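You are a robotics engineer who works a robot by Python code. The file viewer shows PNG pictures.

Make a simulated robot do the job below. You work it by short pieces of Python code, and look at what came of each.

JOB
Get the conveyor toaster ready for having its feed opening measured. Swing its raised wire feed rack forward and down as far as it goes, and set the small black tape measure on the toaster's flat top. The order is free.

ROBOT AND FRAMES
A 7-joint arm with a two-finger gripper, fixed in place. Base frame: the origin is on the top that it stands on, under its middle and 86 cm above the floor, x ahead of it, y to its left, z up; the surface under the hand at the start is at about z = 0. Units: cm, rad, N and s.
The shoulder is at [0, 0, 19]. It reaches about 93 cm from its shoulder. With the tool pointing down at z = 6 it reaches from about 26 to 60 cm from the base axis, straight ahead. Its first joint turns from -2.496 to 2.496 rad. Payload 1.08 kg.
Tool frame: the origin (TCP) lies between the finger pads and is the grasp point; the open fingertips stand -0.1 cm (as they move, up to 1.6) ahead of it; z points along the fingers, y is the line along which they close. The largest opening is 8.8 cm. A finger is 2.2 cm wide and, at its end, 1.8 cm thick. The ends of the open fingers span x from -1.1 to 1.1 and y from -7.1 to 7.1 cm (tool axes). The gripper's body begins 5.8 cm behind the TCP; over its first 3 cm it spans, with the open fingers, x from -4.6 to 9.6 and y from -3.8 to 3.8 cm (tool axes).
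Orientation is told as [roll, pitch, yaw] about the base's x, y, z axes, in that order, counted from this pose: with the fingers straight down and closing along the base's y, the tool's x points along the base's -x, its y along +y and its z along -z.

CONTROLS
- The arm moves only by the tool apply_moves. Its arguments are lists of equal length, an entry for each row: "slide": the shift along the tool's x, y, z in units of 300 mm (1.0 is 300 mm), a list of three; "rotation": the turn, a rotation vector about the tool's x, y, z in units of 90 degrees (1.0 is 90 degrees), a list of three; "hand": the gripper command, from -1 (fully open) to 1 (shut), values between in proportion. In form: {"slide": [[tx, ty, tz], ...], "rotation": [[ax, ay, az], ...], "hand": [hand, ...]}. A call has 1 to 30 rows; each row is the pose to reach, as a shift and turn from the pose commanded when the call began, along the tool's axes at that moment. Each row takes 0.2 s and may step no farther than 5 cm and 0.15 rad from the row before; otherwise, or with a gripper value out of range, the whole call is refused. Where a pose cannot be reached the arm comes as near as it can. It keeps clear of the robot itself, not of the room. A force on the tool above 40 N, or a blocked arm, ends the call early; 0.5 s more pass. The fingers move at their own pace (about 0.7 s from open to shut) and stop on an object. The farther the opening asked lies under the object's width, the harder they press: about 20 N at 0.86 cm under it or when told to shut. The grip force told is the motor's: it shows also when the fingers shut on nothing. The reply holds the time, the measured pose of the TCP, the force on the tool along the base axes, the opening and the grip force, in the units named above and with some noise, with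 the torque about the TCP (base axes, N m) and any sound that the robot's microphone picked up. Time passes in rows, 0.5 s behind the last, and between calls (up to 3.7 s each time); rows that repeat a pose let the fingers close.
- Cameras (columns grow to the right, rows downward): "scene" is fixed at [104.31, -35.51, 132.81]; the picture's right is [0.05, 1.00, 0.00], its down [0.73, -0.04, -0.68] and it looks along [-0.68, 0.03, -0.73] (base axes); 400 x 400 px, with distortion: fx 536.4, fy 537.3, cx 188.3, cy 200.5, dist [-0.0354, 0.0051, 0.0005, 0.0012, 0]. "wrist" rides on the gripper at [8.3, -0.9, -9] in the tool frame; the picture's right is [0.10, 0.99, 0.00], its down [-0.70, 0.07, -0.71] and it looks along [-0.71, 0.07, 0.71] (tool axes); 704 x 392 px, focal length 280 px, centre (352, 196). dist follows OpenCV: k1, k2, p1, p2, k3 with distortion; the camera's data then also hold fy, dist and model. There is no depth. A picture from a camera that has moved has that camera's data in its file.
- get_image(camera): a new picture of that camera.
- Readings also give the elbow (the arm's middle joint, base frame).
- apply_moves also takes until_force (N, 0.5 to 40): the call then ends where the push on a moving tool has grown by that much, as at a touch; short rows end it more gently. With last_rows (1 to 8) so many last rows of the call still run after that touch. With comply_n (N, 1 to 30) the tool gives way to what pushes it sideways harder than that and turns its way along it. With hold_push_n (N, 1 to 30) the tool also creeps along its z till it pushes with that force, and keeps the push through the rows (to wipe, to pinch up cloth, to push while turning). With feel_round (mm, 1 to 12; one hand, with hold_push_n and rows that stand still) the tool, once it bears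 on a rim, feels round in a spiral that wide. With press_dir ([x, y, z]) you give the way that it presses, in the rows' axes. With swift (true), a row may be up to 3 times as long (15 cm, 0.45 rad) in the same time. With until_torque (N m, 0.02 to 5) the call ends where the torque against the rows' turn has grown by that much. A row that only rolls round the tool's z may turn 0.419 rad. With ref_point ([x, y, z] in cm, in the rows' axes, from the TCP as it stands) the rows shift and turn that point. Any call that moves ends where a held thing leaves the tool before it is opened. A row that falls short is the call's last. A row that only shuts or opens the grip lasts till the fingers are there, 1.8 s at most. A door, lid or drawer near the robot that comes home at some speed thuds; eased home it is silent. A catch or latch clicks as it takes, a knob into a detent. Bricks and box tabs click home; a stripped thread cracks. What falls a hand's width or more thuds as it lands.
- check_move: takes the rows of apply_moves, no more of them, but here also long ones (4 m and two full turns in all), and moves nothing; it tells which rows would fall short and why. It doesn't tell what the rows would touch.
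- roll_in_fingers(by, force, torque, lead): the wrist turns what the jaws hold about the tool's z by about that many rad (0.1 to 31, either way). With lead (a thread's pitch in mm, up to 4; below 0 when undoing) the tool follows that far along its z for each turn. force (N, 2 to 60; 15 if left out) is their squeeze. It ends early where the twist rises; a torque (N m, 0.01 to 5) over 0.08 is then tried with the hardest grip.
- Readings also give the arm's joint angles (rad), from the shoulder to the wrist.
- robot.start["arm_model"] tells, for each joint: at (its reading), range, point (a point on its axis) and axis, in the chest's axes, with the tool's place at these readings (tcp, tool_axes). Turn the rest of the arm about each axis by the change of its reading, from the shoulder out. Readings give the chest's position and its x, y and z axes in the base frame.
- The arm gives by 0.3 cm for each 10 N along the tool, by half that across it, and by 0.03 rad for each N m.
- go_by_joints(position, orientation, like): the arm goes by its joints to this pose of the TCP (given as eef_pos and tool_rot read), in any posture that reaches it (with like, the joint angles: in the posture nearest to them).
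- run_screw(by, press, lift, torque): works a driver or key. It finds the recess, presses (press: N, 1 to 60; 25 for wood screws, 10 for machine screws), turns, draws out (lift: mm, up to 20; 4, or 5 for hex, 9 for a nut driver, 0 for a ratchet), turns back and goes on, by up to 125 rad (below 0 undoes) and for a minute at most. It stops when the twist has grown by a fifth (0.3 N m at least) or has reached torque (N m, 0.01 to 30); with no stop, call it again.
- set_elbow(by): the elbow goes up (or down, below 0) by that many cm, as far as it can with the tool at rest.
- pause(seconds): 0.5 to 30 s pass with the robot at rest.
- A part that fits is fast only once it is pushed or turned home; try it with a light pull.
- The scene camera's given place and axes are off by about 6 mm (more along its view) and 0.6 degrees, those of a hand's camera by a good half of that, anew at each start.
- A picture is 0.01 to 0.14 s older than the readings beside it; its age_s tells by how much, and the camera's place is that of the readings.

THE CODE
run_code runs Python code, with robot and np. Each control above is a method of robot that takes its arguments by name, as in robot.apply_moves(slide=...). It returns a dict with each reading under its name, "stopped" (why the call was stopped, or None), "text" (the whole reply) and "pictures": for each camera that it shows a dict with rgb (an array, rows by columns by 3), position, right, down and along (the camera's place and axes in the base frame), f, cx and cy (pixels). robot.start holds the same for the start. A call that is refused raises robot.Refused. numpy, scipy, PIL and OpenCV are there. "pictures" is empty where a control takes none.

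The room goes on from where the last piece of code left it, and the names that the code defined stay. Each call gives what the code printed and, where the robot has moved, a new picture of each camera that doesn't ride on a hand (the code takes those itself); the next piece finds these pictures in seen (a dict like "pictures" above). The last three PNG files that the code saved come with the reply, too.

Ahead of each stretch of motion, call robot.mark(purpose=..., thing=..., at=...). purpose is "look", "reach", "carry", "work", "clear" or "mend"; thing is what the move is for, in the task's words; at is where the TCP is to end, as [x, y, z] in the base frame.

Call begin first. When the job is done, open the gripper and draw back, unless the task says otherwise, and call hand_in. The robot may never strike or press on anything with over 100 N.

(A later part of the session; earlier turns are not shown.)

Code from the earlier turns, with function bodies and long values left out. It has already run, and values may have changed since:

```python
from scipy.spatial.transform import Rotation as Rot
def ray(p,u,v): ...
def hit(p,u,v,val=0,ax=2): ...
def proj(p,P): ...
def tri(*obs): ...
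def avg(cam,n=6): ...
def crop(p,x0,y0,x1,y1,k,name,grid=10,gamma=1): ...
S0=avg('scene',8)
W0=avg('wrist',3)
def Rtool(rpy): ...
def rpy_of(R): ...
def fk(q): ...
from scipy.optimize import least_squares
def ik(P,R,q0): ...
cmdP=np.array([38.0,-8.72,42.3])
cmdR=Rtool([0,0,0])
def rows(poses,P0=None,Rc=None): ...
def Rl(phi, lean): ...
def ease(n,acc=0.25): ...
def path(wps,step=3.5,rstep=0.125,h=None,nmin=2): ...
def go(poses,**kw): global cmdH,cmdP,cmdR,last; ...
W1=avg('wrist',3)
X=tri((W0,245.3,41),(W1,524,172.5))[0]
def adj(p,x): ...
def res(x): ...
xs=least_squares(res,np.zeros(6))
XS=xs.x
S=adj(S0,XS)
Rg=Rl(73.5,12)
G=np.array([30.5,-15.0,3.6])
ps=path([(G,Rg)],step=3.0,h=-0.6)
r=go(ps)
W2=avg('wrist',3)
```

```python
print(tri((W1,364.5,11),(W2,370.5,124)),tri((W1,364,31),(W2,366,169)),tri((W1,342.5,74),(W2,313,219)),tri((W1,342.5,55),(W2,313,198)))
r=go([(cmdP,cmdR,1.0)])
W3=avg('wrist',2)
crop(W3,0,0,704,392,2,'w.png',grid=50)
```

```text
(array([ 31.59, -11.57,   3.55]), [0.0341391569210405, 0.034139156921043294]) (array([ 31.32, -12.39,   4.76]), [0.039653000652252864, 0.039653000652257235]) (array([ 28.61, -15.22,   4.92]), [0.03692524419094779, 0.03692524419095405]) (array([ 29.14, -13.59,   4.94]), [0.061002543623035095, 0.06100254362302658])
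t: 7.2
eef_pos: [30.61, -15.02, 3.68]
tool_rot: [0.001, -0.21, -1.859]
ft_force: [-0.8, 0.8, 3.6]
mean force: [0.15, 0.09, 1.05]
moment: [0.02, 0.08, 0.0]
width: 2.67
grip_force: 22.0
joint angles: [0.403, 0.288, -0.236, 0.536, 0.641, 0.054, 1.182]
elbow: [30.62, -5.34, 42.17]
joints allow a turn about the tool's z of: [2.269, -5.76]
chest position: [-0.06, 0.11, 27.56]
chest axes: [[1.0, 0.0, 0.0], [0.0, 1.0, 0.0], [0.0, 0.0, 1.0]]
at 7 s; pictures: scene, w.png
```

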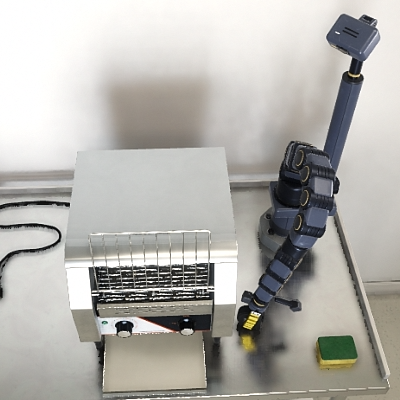

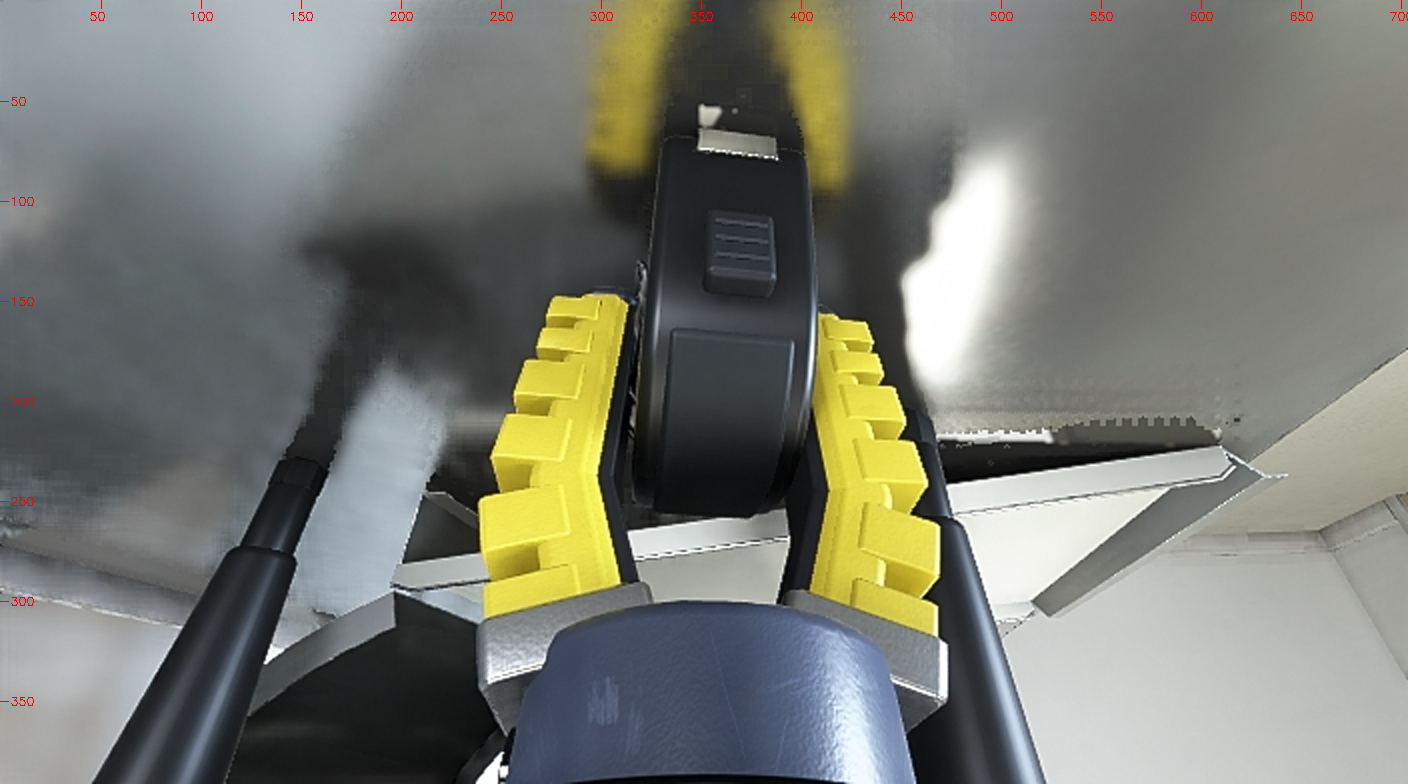

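```python
Gz=r['eef_pos'][2]
ps=path([([30.8,-13.0,14],Rg),([29.5,-12.5,38],Rg),([27,-16,51],Rg)],step=4.0)
print(len(ps)); print(np.array([p[0] for p in ps]))
print(robot.check_move(**rows(ps))['text'])
for phi in (73.5,90,110,130):
    print(phi,robot.check_move(**rows(ps+[(np.array([24,-26,50.5]),Rl((phi+73.5)/2,12),1),(np.array([20,-36,48]),Rl(phi,12),1),(np.array([20,-36,44.5]),Rl(phi,12),1)]))['text'])
q=np.array(r['joint angles'])
for p in ps+[(np.array([24,-26,50.5]),Rl(80,12),1),(np.array([20,-36,48]),Rl(90,12),1),(np.array([20,-36,44.5]),Rl(90,12),1)]:
    q,e=ik(p[0],p[1],q); print(p[0],q,round(e,2),fk(q)[2][3])
```

```text
15
[[ 30.55 -14.77   4.51]
 [ 30.67 -14.09   7.24]
 [ 30.77 -13.33  10.88]
 [ 30.8  -12.98  14.55]
 [ 30.75 -12.84  18.26]
 [ 30.62 -12.72  21.99]
 [ 30.43 -12.63  25.74]
 [ 30.19 -12.56  29.48]
 [ 29.91 -12.52  33.19]
 [ 29.6  -12.5   36.85]
 [ 29.21 -12.68  40.46]
 [ 28.6  -13.47  44.01]
 [ 27.84 -14.66  47.52]
 [ 27.21 -15.67  50.13]
 [ 27.   -16.    51.  ]]
every row is in reach
73.5 every row is in reach
90 every row is in reach
110 every row is in reach
130 every row is in reach
[ 30.55 -14.77   4.51] [ 0.65  0.42 -0.06  0.46  1.42 -0.06 -0.09] 0.0 [ 28.5  -18.08  39.85]
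[ 30.67 -14.09   7.24] [ 0.62  0.39 -0.06  0.48  1.43 -0.05 -0.09] 0.0 [ 28.71 -17.33  42.62]
[ 30.77 -13.33  10.88] [ 0.58  0.35 -0.04  0.51  1.47 -0.06 -0.12] 0.0 [ 28.45 -16.48  46.24]
[ 30.8  -12.98  14.55] [ 0.56  0.32 -0.01  0.54  1.53 -0.06 -0.2 ] 0.0 [ 27.48 -16.07  49.72]
[ 30.75 -12.84  18.26] [ 0.53  0.28  0.02  0.56  1.6  -0.08 -0.32] 0.0 [ 25.89 -15.93  52.98]
[ 30.62 -12.72  21.99] [ 0.51  0.24  0.06  0.58  1.69 -0.1  -0.44] 0.0 [ 23.85 -15.8   55.97]
[ 30.43 -12.63  25.74] [ 0.48  0.21  0.11  0.59  1.79 -0.13 -0.57] 0.0 [ 21.5  -15.58  58.58]
[ 30.19 -12.56  29.48] [ 0.44  0.17  0.15  0.59  1.89 -0.16 -0.69] 0.0 [ 19.01 -15.21  60.78]
[ 29.91 -12.52  33.19] [ 0.4   0.13  0.19  0.59  2.   -0.2  -0.8 ] 0.0 [ 16.58 -14.66  62.55]
[ 29.6  -12.5   36.85] [ 0.36  0.1   0.22  0.58  2.1  -0.24 -0.9 ] 0.0 [ 14.38 -13.96  63.95]
[ 29.21 -12.68  40.46] [ 0.32  0.07  0.23  0.57  2.2  -0.29 -1.  ] 0.0 [ 12.46 -13.25  65.01]
[ 28.6  -13.47  44.01] [ 0.3   0.05  0.24  0.54  2.28 -0.33 -1.1 ] 0.0 [ 10.7  -12.75  65.8 ]
[ 27.84 -14.66  47.52] [ 0.3   0.03  0.25  0.52  2.34 -0.38 -1.21] 0.0 [  9.28 -12.33  66.38]
[ 27.21 -15.67  50.13] [ 0.29  0.02  0.25  0.49  2.39 -0.41 -1.3 ] 0.0 [  8.55 -12.01  66.72]
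[ 27. -16.  51.] [ 0.29  0.02  0.24  0.48  2.4  -0.42 -1.33] 0.0 [  8.38 -11.9   66.81]
[ 24.  -26.   50.5] [ 0.52  0.04  0.3   0.44  2.3  -0.42 -1.75] 0.0 [  6.15 -16.21  64.81]
[ 20 -36  48] [ 0.71  0.09  0.35  0.39  2.28 -0.4  -2.25] 0.0 [  4.69 -20.45  61.71]
[ 20.  -36.   44.5] [ 0.75  0.1   0.38  0.42  2.17 -0.36 -2.16] 0.0 [  3.64 -21.43  60.63]
at 7 s; pictures: scene
```

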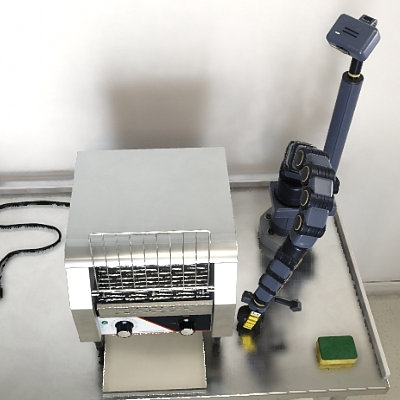

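```python
print(fk(np.array(r['joint angles'])))
ps=path([([31.2,-11.8,19],Rg),([29.5,-12.2,39],Rg),([26.5,-16,51],Rg)],step=4.0)
print(robot.check_move(**rows(ps))['text'])
robot.mark(purpose='carry',thing='small black tape measure',at=[19,-35,45])
r=go(ps)
W4=avg('wrist',3); S4=adj(avg('scene',3),XS)
crop(W4,0,0,704,392,2,'w.png',grid=50)
```

```text
(array([24.17, -6.97, 14.8 ]), array([[ 0.28,  0.96, -0.06],
       [ 0.94, -0.29, -0.2 ],
       [-0.21, -0.  , -0.98]]), array([[-0.06,  0.11, 19.06],
       [ 1.66, -0.63, 38.6 ],
       [ 9.59, -3.78, 45.88],
       [30.4 , -2.9 , 50.91],
       [30.78, -4.57, 45.57],
       [25.21, -3.48, 31.91],
       [24.86, -4.68, 26.04]]))
every row is in reach
t: 10.7
eef_pos: [26.52, -16.1, 50.96]
tool_rot: [0.001, -0.21, -1.859]
ft_force: [-0.2, -0.2, -2.0]
moment: [0.01, 0.02, 0.0]
width: 2.67
grip_force: 21.9
joint angles: [0.859, 0.009, -0.218, 0.251, 0.279, 0.661, 1.164]
elbow: [13.23, -0.28, 67.84]
joints allow a turn about the tool's z of: [1.92, -4.538]
chest position: [-0.06, 0.11, 27.56]
chest axes: [[1.0, 0.0, 0.0], [0.0, 1.0, 0.0], [0.0, 0.0, 1.0]]
at 11 s; pictures: scene, w.png
```

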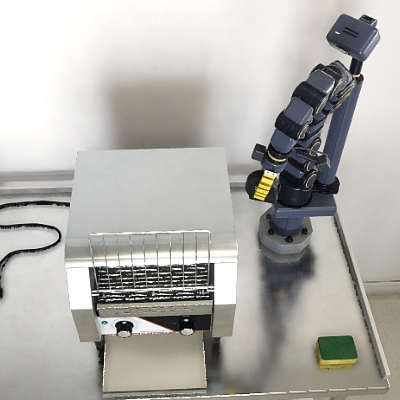

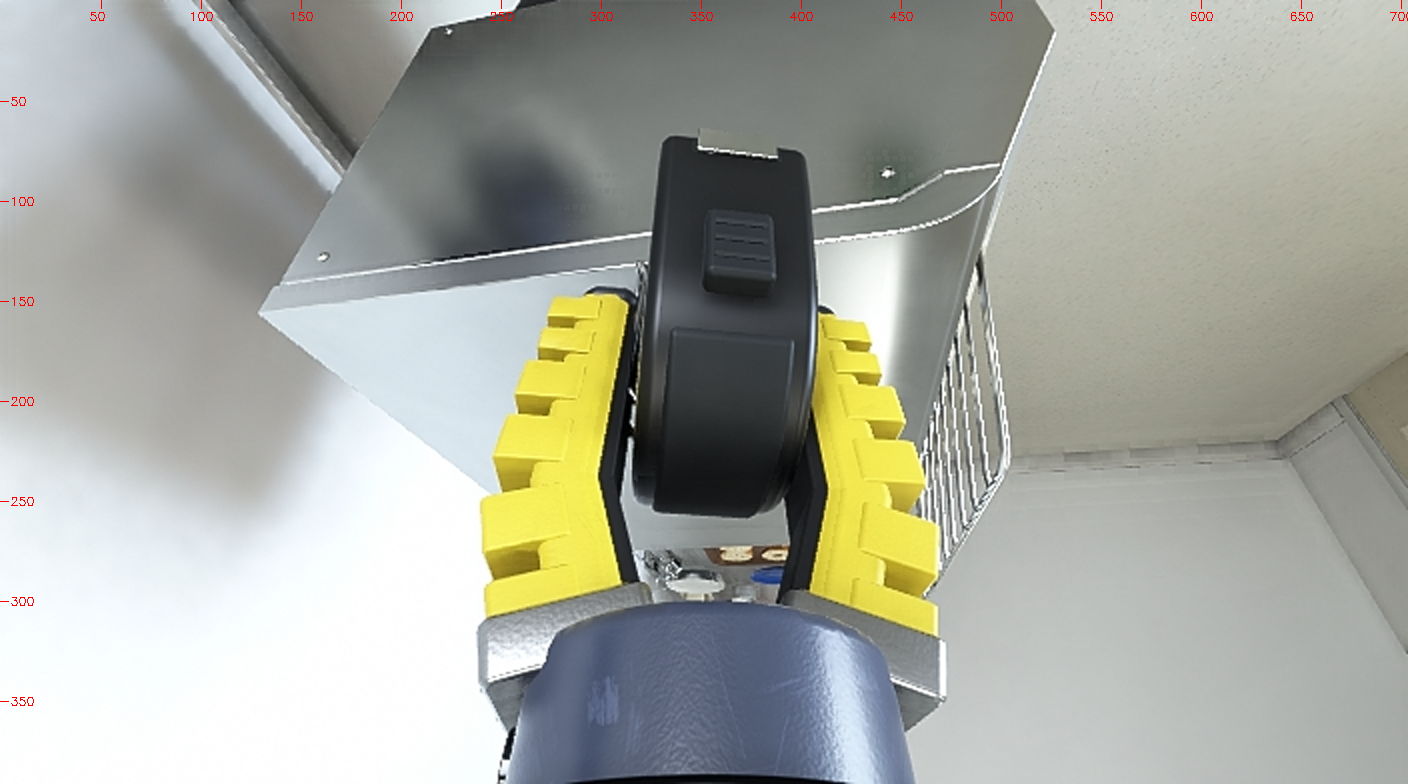

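```python
crop(W4,430,60,540,310,5,'a.png')
crop(S0,190,220,245,310,12,'b.png',grid=5)
print('back corner',tri((S,223.5,147),(W4,129,156)))
print('mid',tri((W0,197,98.2),(W4,527,16)),tri((W0,97,96),(W4,501,82)))
print('rack',tri((S,208.8,231),(W4,503,234)))
```

```text
back corner (array([  4.59, -21.35,  41.76]), [0.2559055945437442, 0.2559055945437391])
mid (array([ 40.36, -20.19,  31.63]), [0.24386139589513334, 0.24386139589513572]) (array([ 37.4 , -22.06,  37.51]), [0.1805903870002364, 0.1805903870002269])
rack (array([ 36.2 , -27.71,  48.25]), [0.18436923429397087, 0.18436923429397403])
at 11 s; pictures: a.png, b.png
```

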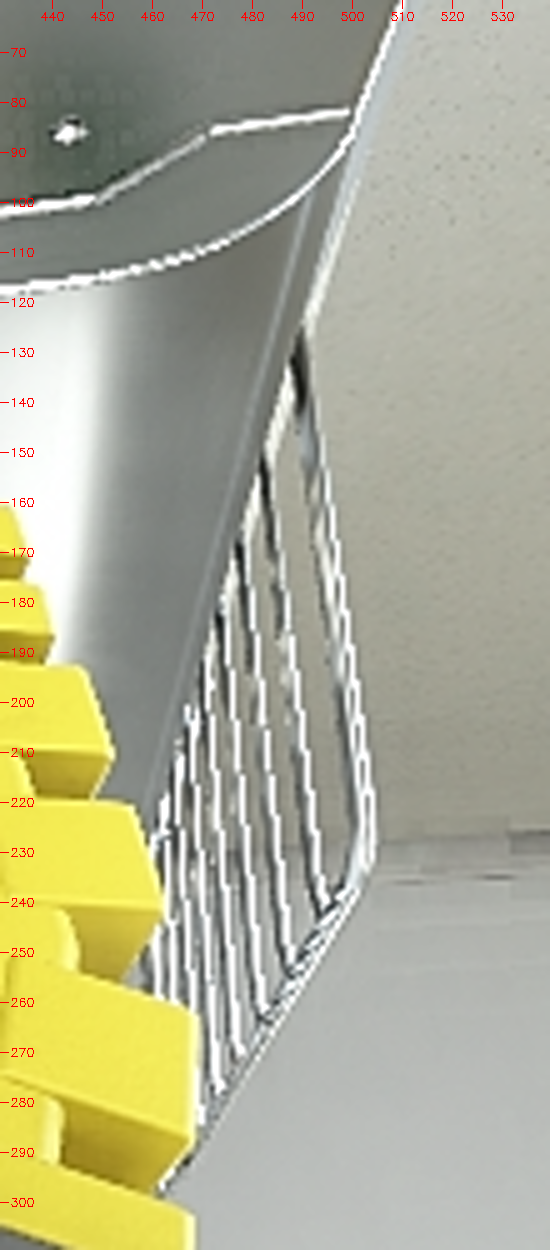

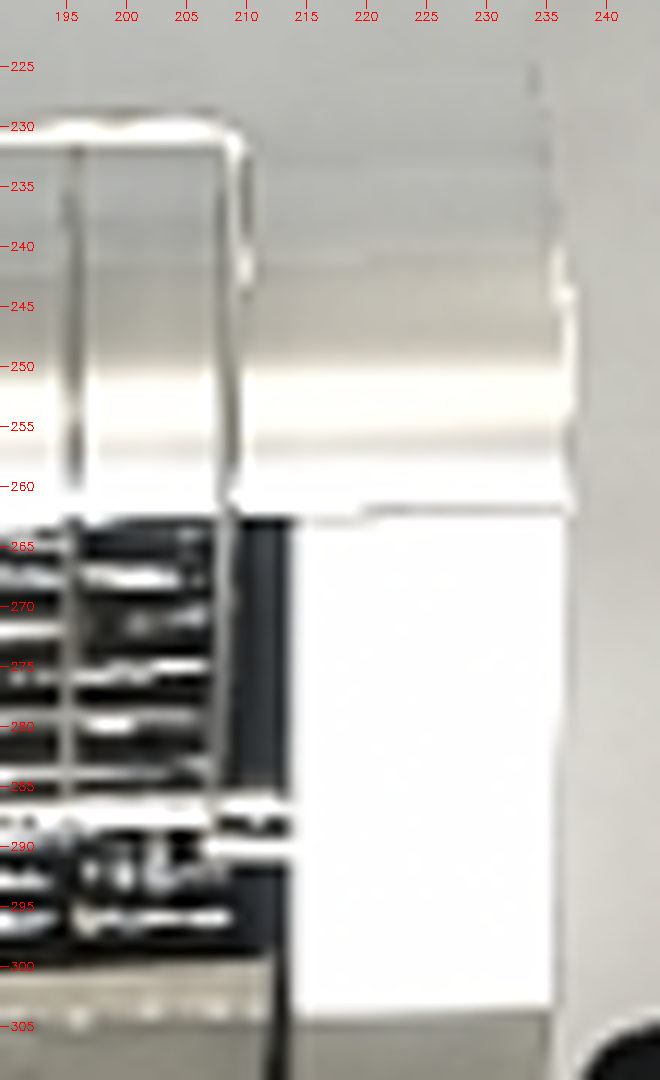

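```python
print([hit(W4,u,v,-27.5,1) for u,v in [(504,225),(498,180),(492.5,145),(489.5,128)]])
print([hit(S,207,288,z) for z in (28,30,32,34)])
print([hit(S,97.5,291.5,z) for z in (28,30,32,34)], hit(S,89,234.5,48.2),hit(S,209.5,231,48.2))
Rp=Rl(90,12)
ps=path([([22.5,-27,50.8],Rl(82,12)),([19.3,-35,48.6],Rp),([19,-35.5,46.5],Rp)],step=3.5)
print(np.array([p[0] for p in ps]))
c=robot.check_move(**rows(ps+[(np.array([19,-35.5,44.3]),Rp,1)]))['text']; print(c)
if c.startswith('every'):
    robot.mark(purpose='carry',thing='small black tape measure',at=[19,-35.5,45.3])
    r=go(ps)
    r=go([(np.array([19,-35.5,z]),Rp,1) for z in np.arange(46.2,44.0,-0.3)],until_force=3)
    W5=avg('wrist',2); crop(W5,0,0,704,392,2,'w.png',grid=50)
```

```text
[array([ 36.22, -27.5 ,  47.73]), array([ 36.83, -27.5 ,  43.49]), array([ 37.32, -27.5 ,  39.53]), array([ 37.56, -27.5 ,  37.34])]
[array([ 36.77, -27.43,  28.  ]), array([ 38.07, -27.58,  30.  ]), array([ 39.37, -27.74,  32.  ]), array([ 40.67, -27.89,  34.  ])]
[array([ 36.55, -52.5 ,  28.  ]), array([ 37.85, -52.17,  30.  ]), array([ 39.15, -51.85,  32.  ]), array([ 40.46, -51.52,  34.  ])] [ 36.14 -51.76  48.2 ] [ 36.37 -27.48  48.2 ]
[[ 26.23 -16.78  51.  ]
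 [ 25.41 -19.11  50.98]
 [ 24.3  -22.18  50.94]
 [ 23.18 -25.21  50.86]
 [ 22.01 -28.29  50.71]
 [ 20.67 -31.78  50.13]
 [ 19.54 -34.51  49.06]
 [ 19.09 -35.37  47.43]
 [ 19.   -35.5   46.5 ]]
every row is in reach
t: 13.0
eef_pos: [19.16, -35.4, 46.55]
tool_rot: [0.001, -0.208, -1.571]
ft_force: [-0.6, 0.4, -1.5]
moment: [0.0, -0.03, -0.05]
width: 2.67
grip_force: 22.0
joint angles: [1.028, 0.087, -0.012, 0.262, -0.084, 0.552, 0.538]
elbow: [9.67, -14.7, 66.47]
joints allow a turn about the tool's z of: [2.618, -3.665]
chest position: [-0.06, 0.11, 27.56]
chest axes: [[1.0, 0.0, 0.0], [0.0, 1.0, 0.0], [0.0, 0.0, 1.0]]
t: 14.9
eef_pos: [19.14, -35.67, 44.98]
tool_rot: [0.001, -0.209, -1.571]
ft_force: [0.3, -0.9, -0.3]
moment: [-0.05, -0.02, 0.01]
width: 2.67
grip_force: 21.6
joint angles: [1.028, 0.082, -0.012, 0.286, -0.086, 0.524, 0.543]
elbow: [9.57, -14.72, 66.2]
joints allow a turn about the tool's z of: [2.618, -3.84]
chest position: [-0.06, 0.11, 27.56]
chest axes: [[1.0, 0.0, 0.0], [0.0, 1.0, 0.0], [0.0, 0.0, 1.0]]
stopped in row 7: the force on the tool changed by as much as was asked; the commanded pose now lies on the row's line, as far along as the tool got
resynced
at 15 s; pictures: scene, w.png
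```

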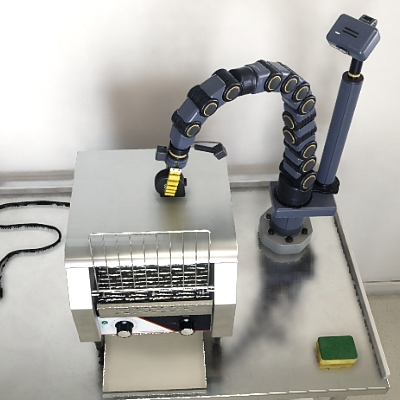

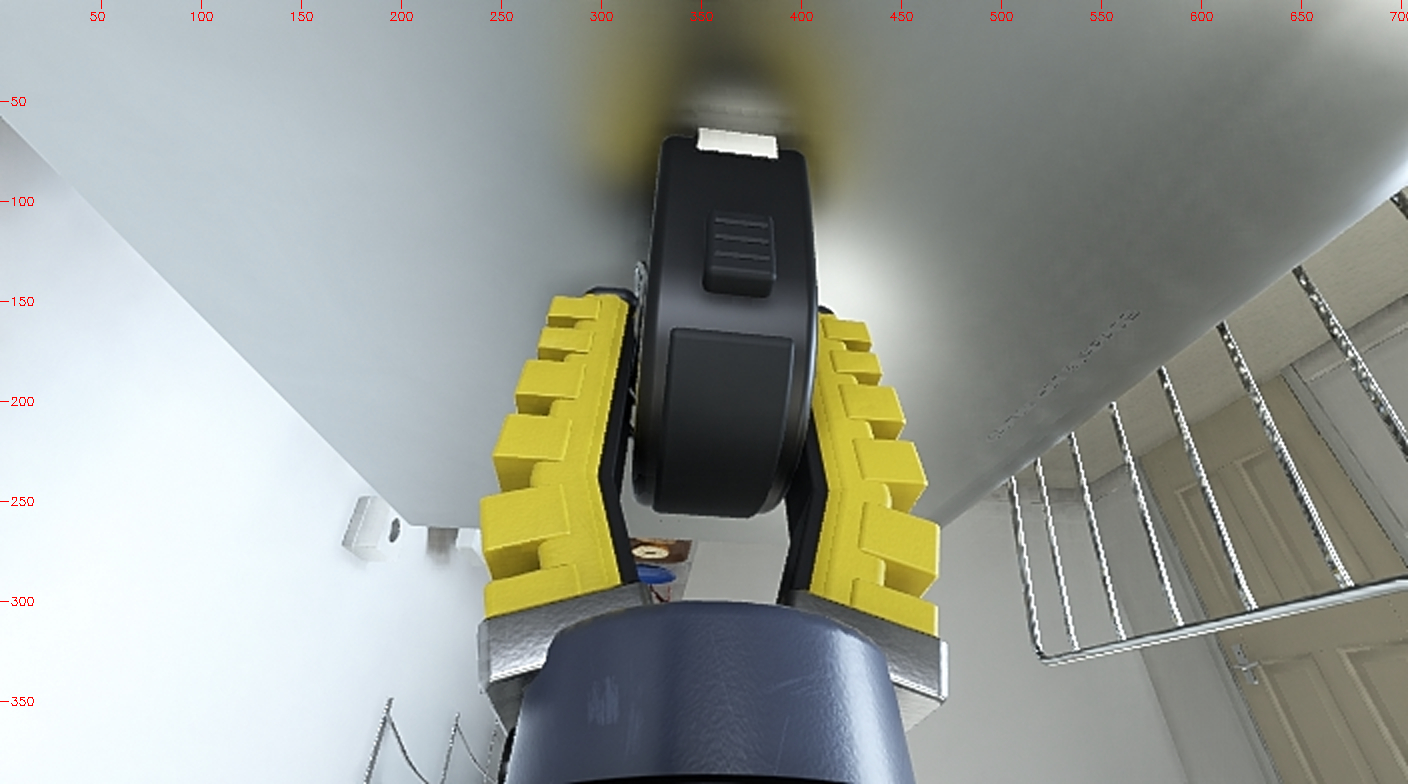

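```python
print('far corner',tri((S,89.3,234.5),(W5,521,329)))
for a,b,c in [((102.7,233.8),(538.5,326),None),((116,233.3),(560.5,322),None),((129.3,233),(589.5,316),(470,286)),((142.7,232.6),(626.5,307.5),(473.5,280)),((156,232.3),(675,296.5),(478,273))]:
    print(tri((S,*a),(W5,*b)), tri((W5,*b),(W4,*c)) if c else '')
HG=np.array([38.4,30.5]); RR=17.8
def rackpose(th,lean,rad=17.0,y=-28.5,back=0):
    t=np.radians(th)
    R=Rot.from_rotvec([0,t,0]).as_matrix()@Rl(90,lean)
    return np.array([HG[0]+rad*np.sin(t),y,HG[1]+rad*np.cos(t)])-back*R[:,2],R
for lean in (45,60,75,90):
    ps=[(cmdP-cmdR[:,2]*7,cmdR,0),(np.array([28,-26,53]),Rl(90,(12+lean)/2),0),(*rackpose(-7,lean,back=6),0),(*rackpose(-7,lean),0)]+[(*rackpose(th,lean),0) for th in range(0,130,10)]
    print(lean,robot.check_move(**rows(ps))['text'])
```

```text
far corner (array([ 35.98, -51.74,  48.  ]), [0.002443695774635609, 0.0024436957746557437])
(array([ 35.88, -49.1 ,  48.06]), [0.09036293056196916, 0.09036293056196451]) 
(array([ 35.83, -46.47,  48.1 ]), [0.16571514084179875, 0.16571514084180033]) 
(array([ 35.87, -43.81,  48.11]), [0.19273638575380386, 0.19273638575381316]) (array([ 36.27, -44.41,  47.97]), [0.14274572633820007, 0.14274572633819618])
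(array([ 35.89, -41.12,  48.1 ]), [0.19792358166449023, 0.19792358166449392]) (array([ 36.24, -41.63,  47.99]), [0.11188152994930829, 0.1118815299493123])
(array([ 35.94, -38.46,  48.08]), [0.20724564304688017, 0.20724564304687493]) (array([ 36.27, -38.9 ,  47.99]), [0.09257223433180528, 0.09257223433178956])
45 would fall short: row 8, 9, 10, 11, 12, 13, 14, 15, 16, 17 (row 8: joint 6 at its end (1 is at the shoulder); short by 2.1 cm and 0.122 rad; no clear posture reaches the last pose from here; it does with the tool turned by [0.262, 0.0, 0.454] rad about the base axes)
60 would fall short: row 10, 11, 12, 13, 14, 15, 16, 17 (row 10: joint 6 at its end (1 is at the shoulder); short by 3.2 cm and 0.175 rad; no clear posture reaches the last pose from here; it does with the tool turned by [0.14, 0.0, 0.227] rad about the base axes)
75 would fall short: row 13, 14, 15, 16 (row 13: the arm can't take that pose from this posture; short by 2.3 cm and 0.14 rad; another posture of the arm reaches the last pose)
90 every row is in reach
at 15 s; pictures: scene
```

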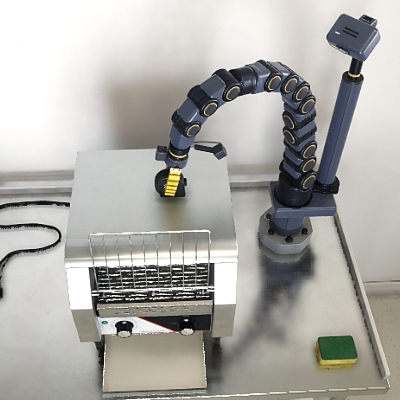

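```python
cmdP=np.array([19,-35.5,44.98]); cmdR=Rp
robot.mark(purpose='clear',thing='small black tape measure',at=[19,-34.2,51.5])
r=go([(cmdP,cmdR,-0.45)])
HG=np.array([38.35,30.5])
Ppre,Rpre=rackpose(-7.2,90,rad=17.0,y=-23.8)
ps=path([([19.1,-34.2,51.3],Rl(90,14)),([27,-26.5,52.5],Rl(90,52)),(Ppre,Rpre)],step=3.0,rstep=0.125)
n=len(ps)
ps=[(p,R,-0.45 if i<6 else -0.45+0.5*(i-5)/(n-6)) for i,(p,R,h) in enumerate(ps)]
print(np.array([np.r_[p[0],p[2]] for p in ps]))
c=robot.check_move(**rows(ps))['text']; print(c)
if c.startswith('every'):
    robot.mark(purpose='reach',thing='wire feed rack',at=rackpose(-7.2,90,y=-28.7)[0].tolist())
    r=go(ps)
    W6=avg('wrist',3); crop(W6,0,0,704,392,2,'w.png',grid=50)
    S6=adj(avg('scene',3),XS); crop(S6,130,130,330,330,5,'s.png',grid=20)
```

```text
t: 15.4
eef_pos: [18.96, -35.52, 44.96]
tool_rot: [0.001, -0.209, -1.571]
ft_force: [0.2, 0.0, -0.3]
mean force: [0.16, -0.45, -0.31]
moment: [0.0, -0.01, -0.01]
width: 6.54
grip_force: 3.0
joint angles: [1.03, 0.082, -0.01, 0.286, -0.087, 0.524, 0.541]
elbow: [9.55, -14.87, 65.8]
joints allow a turn about the tool's z of: [2.618, -3.84]
chest position: [-0.06, 0.11, 27.56]
chest axes: [[1.0, 0.0, 0.0], [0.0, 1.0, 0.0], [0.0, 0.0, 1.0]]
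[[ 19.   -35.4   45.92  -0.45]
 [ 19.02 -35.02  48.72  -0.45]
 [ 19.09 -34.34  51.16  -0.45]
 [ 19.48 -33.32  51.66  -0.45]
 [ 20.64 -31.8   52.    -0.45]
 [ 22.3  -30.06  52.25  -0.45]
 [ 24.21 -28.37  52.41  -0.39]
 [ 26.09 -27.    52.49  -0.34]
 [ 27.73 -26.16  52.45  -0.28]
 [ 29.34 -25.45  52.03  -0.23]
 [ 31.   -24.82  51.24  -0.17]
 [ 32.7  -24.3   50.16  -0.12]
 [ 34.44 -23.94  48.84  -0.06]
 [ 35.77 -23.81  47.75  -0.01]
 [ 36.22 -23.8   47.37   0.05]]
every row is in reach
t: 18.9
eef_pos: [36.42, -23.73, 47.3]
tool_rot: [1.589, -1.441, 3.127]
ft_force: [0.4, 0.2, -0.8]
moment: [-0.01, -0.02, -0.07]
width: 4.39
grip_force: 3.8
joint angles: [0.476, 0.065, -0.628, 0.422, -0.445, 0.332, 1.977]
elbow: [22.39, 9.39, 51.05]
joints allow a turn about the tool's z of: [1.047, -5.236]
chest position: [-0.06, 0.11, 27.56]
chest axes: [[1.0, 0.0, 0.0], [0.0, 1.0, 0.0], [0.0, 0.0, 1.0]]
at 19 s; pictures: scene, w.png, s.png
```

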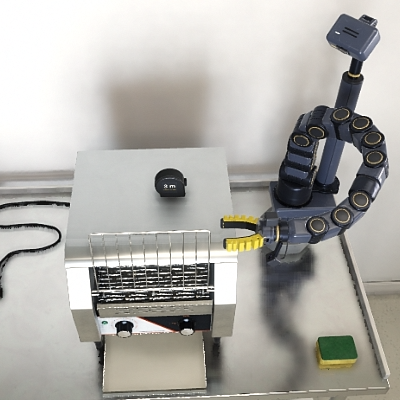

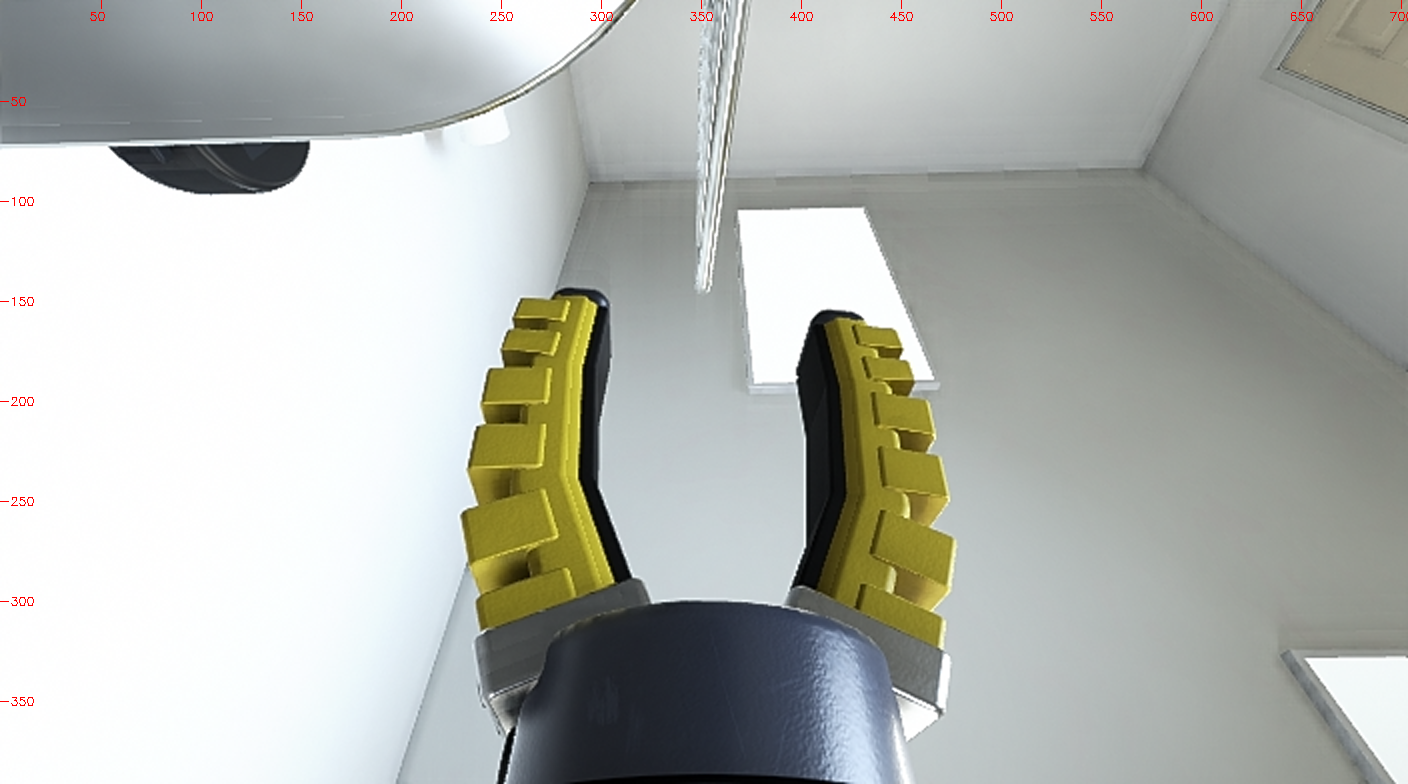

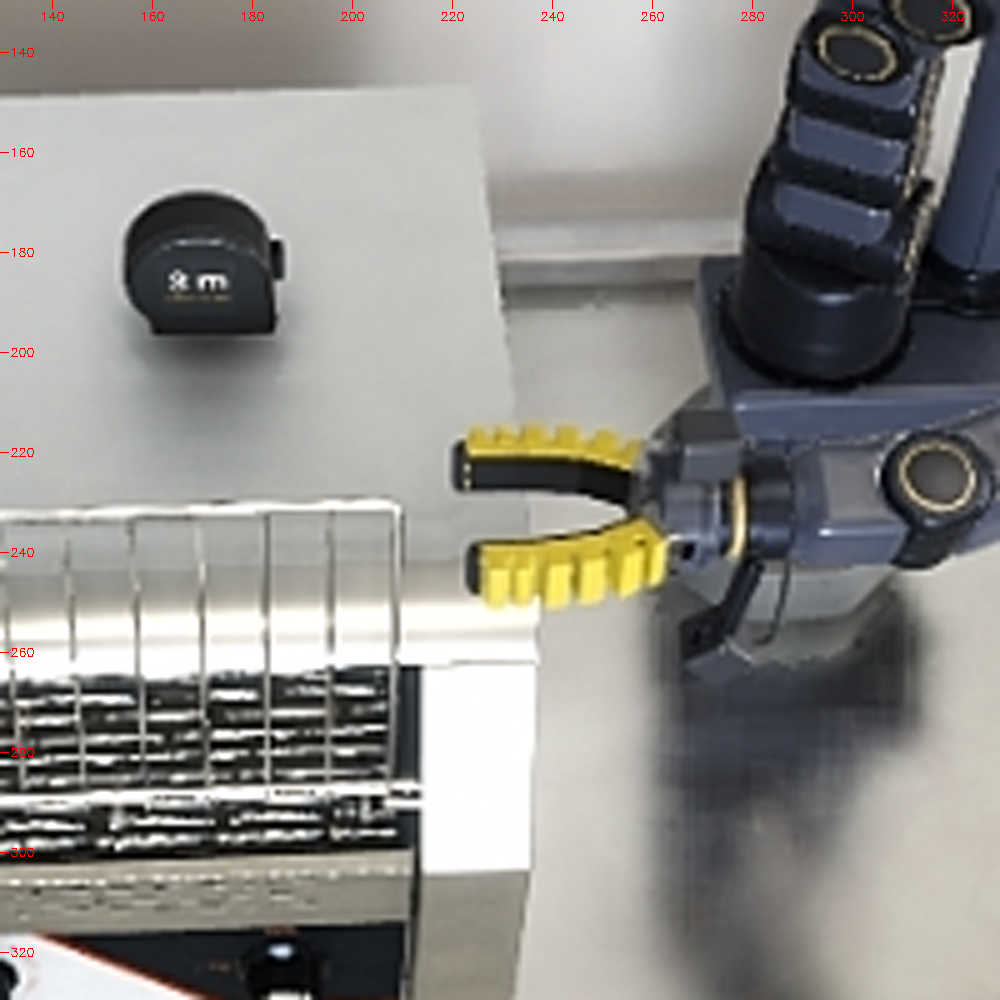

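```python
print({k:v for k,v in W6.items() if k!='rgb'})
crop(W6,320,0,400,160,7,'a.png')
print([hit(W6,u,v,-27.5,1) for u,v in [(351,144),(357,100),(364,50),(370.5,0)]])
print('cam front',[hit(S6,266,259,z) for z in (38,40,42)], proj(S6,W6['position']))
def lean_at(th): return float(np.interp(th,[-7,20,60],[76,78,90]))
ps=[(*rackpose(th,lean_at(th),y=-28.3),0) for th in [-7.2]+list(range(0,130,6))]
print(robot.check_move(**rows(ps))['text'])
for th in (-7,10,30,50,70,90,110):
    P,R=rackpose(th,lean_at(th),y=-28.3)
    print(th,P,[P+R@np.array(c) for c in ([9.6,-3.8,-5.8],[9.6,0,-5.8],[4,-3.8,-5.8])])
```

```text
{'position': array([ 36.52, -14.85,  38.88]), 'right': array([1.  , 0.  , 0.03]), 'down': array([-0.02,  0.71,  0.7 ]), 'along': array([-0.02, -0.7 ,  0.71]), 'f': 280.1, 'cx': 352.0, 'cy': 196.0, 'age_s': 0.103}
[array([ 36.26, -27.5 ,  47.67]), array([ 36.62, -27.5 ,  45.16]), array([ 36.94, -27.5 ,  42.95]), array([ 37.18, -27.5 ,  41.2 ])]
cam front [array([ 36.49, -14.86,  38.  ]), array([ 37.93, -15.3 ,  40.  ]), array([ 39.37, -15.74,  42.  ])] [266.54 256.7 ]
every row is in reach
-7 [ 36.28 -28.3   47.37] [array([ 33.47, -20.35,  39.06]), array([ 37.24, -20.35,  39.52]), array([ 32.81, -21.7 ,  44.45])]
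10 [ 41.3  -28.3   47.24] [array([ 36.16, -20.53,  39.94]), array([ 39.9 , -20.53,  39.28]), array([ 37.1 , -21.76,  45.32])]
30 [ 46.85 -28.3   45.22] [array([ 39.27, -21.07,  39.7 ]), array([ 42.56, -21.07,  37.8 ]), array([ 42.04, -21.95,  44.49])]
50 [ 51.37 -28.3   41.43] [array([ 41.82, -22.01,  38.37]), array([ 44.26, -22.01,  35.46]), array([ 46.1 , -22.3 ,  41.97])]
70 [ 54.32 -28.3   36.31] [array([ 44. , -22.5,  36.6]), array([ 45.3 , -22.5 ,  33.03]), array([ 49.27, -22.5 ,  38.52])]
90 [ 55.35 -28.3   30.5 ] [array([ 45.75, -22.5 ,  34.3 ]), array([ 45.75, -22.5 ,  30.5 ]), array([ 51.35, -22.5 ,  34.3 ])]
110 [ 54.32 -28.3   24.69] [array([ 46.6 , -22.5 ,  31.54]), array([ 45.3 , -22.5 ,  27.97]), array([ 51.87, -22.5 ,  29.62])]
at 19 s; pictures: scene, a.png
```

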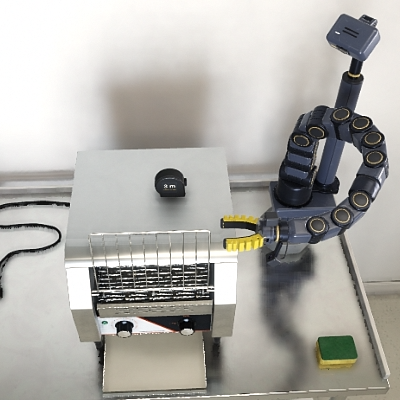

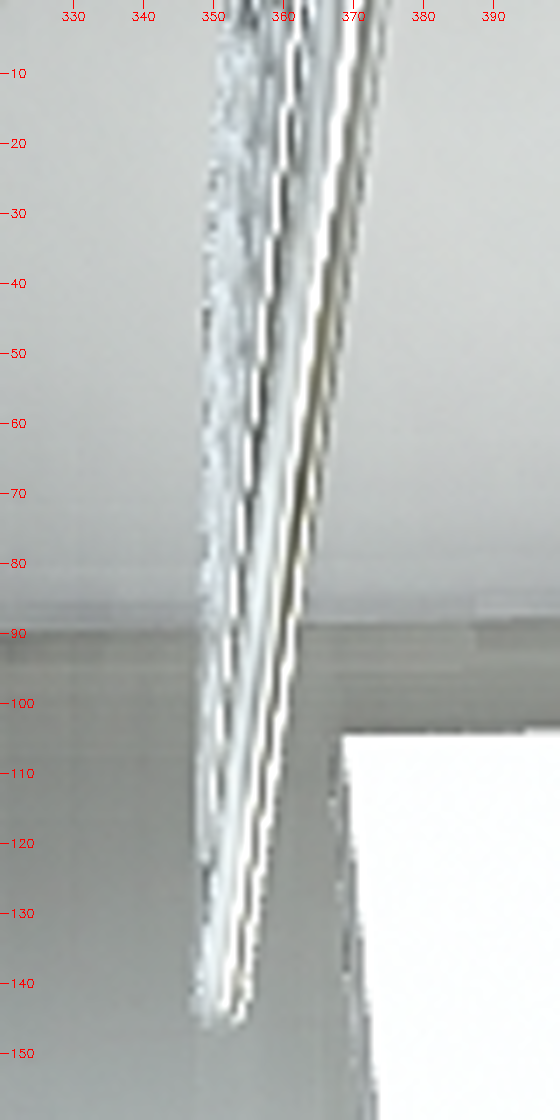

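```python
HG=np.array([38.6,30.85])
def lean_at(th): return float(np.interp(th,[-8,25,65],[75,76,90]))
def rp(th,**k): return rackpose(th,lean_at(th),rad=16.3,y=-28.2,**k)
P,R=rp(-8)
ps=path([(P,R)],step=1.5,rstep=0.08,h=0.3)
print(robot.check_move(**rows(ps+[(*rp(th),0.77) for th in range(-2,125,6)]))['text'])
robot.mark(purpose='reach',thing='wire feed rack',at=P.tolist())
r=go(ps,until_force=5)
if not r['stopped']:
    r=go([(P,R,0.77)])
W7=avg('wrist',3); crop(W7,0,0,704,392,2,'w.png',grid=50)
S7=adj(avg('scene',3),XS); crop(S7,130,130,330,330,5,'s.png',grid=20)
```

```text
every row is in reach
t: 21.3
eef_pos: [36.38, -28.24, 46.94]
tool_rot: [0.499, -1.276, -2.049]
ft_force: [-0.1, 0.5, 0.4]
moment: [0.02, 0.01, -0.04]
width: 3.26
grip_force: 3.8
joint angles: [0.538, 0.066, -0.431, 0.415, -0.564, 0.297, 1.838]
elbow: [21.66, 4.06, 57.42]
joints allow a turn about the tool's z of: [1.396, -5.061]
chest position: [-0.06, 0.11, 27.56]
chest axes: [[1.0, 0.0, 0.0], [0.0, 1.0, 0.0], [0.0, 0.0, 1.0]]
t: 21.9
eef_pos: [36.39, -28.24, 46.94]
tool_rot: [0.499, -1.276, -2.049]
ft_force: [-0.2, -0.2, 0.0]
mean force: [-0.2, -0.05, 0.1]
moment: [0.0, 0.03, -0.02]
width: 1.15
grip_force: 3.6
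joint angles: [0.538, 0.066, -0.431, 0.415, -0.564, 0.297, 1.838]
elbow: [21.66, 4.06, 57.42]
joints allow a turn about the tool's z of: [1.396, -5.061]
chest position: [-0.06, 0.11, 27.56]
chest axes: [[1.0, 0.0, 0.0], [0.0, 1.0, 0.0], [0.0, 0.0, 1.0]]
at 22 s; pictures: scene, w.png, s.png
```

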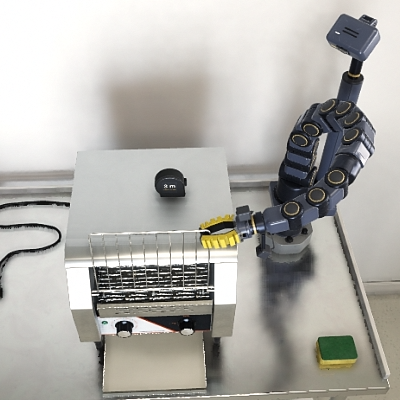

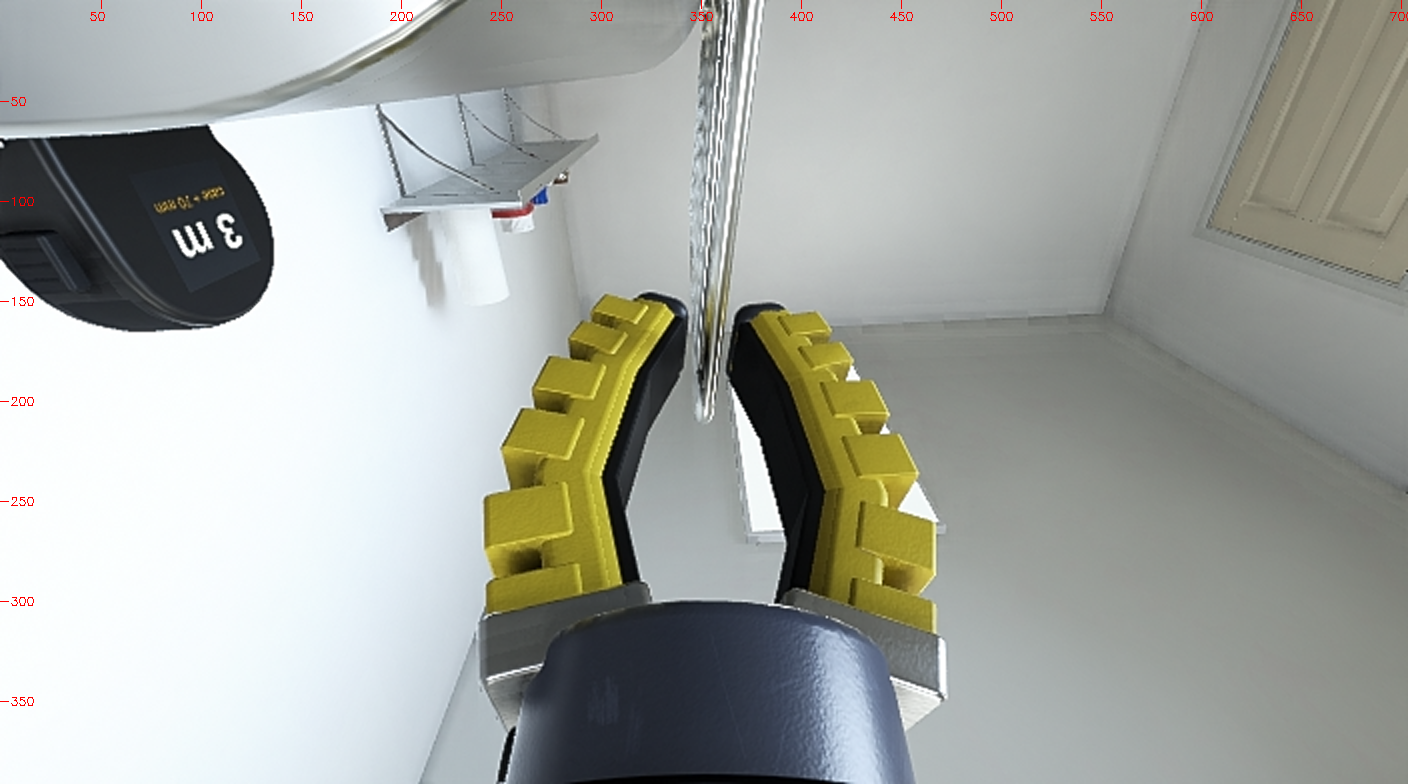

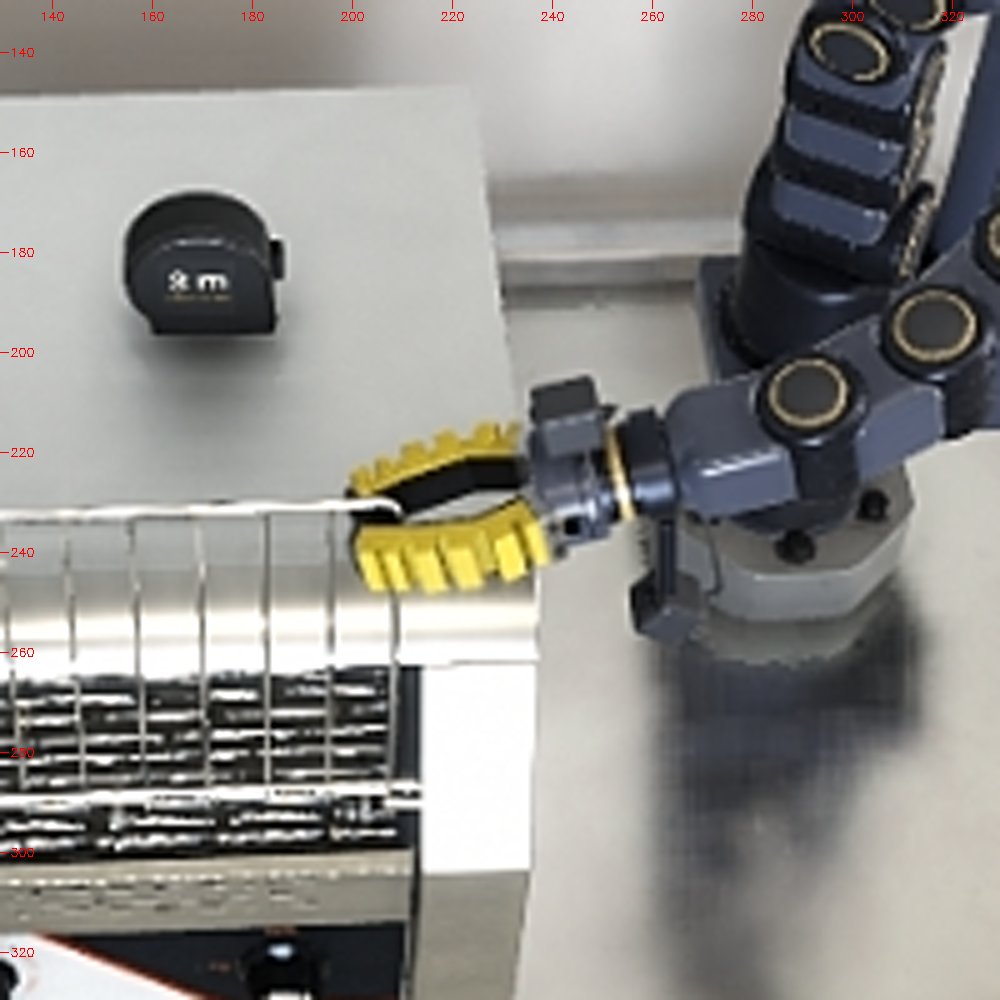

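```python
ps=[(*rp(th),0.77) for th in range(-4,113,4)]
robot.mark(purpose='work',thing='wire feed rack',at=rp(90)[0].tolist())
r=go(ps,until_force=6)
e=np.array(r['eef_pos']); print('theta',np.degrees(np.arctan2(e[0]-HG[0],e[2]-HG[1])))
W8=avg('wrist',3); crop(W8,0,0,704,392,2,'w.png',grid=50)
S8=adj(avg('scene',3),XS); crop(S8,60,200,330,400,5,'s.png',grid=20)
```

```text
t: 29.1
eef_pos: [50.66, -28.14, 41.71]
tool_rot: [-1.483, -0.723, -0.137]
ft_force: [-0.6, -0.4, 1.4]
moment: [-0.01, 0.0, 0.01]
width: 1.25
grip_force: 4.8
joint angles: [0.621, 0.325, -0.401, 0.166, -1.066, 0.543, 0.932]
elbow: [34.2, -2.94, 47.14]
joints allow a turn about the tool's z of: [2.793, -4.014]
chest position: [-0.06, 0.11, 27.56]
chest axes: [[1.0, 0.0, 0.0], [0.0, 1.0, 0.0], [0.0, 0.0, 1.0]]
heard: thud
stopped in row 15: the force on the tool changed by as much as was asked; the commanded pose now lies on the row's line, as far along as the tool got
resynced
theta 47.997042580283676
at 29 s; pictures: scene, w.png, s.png
```

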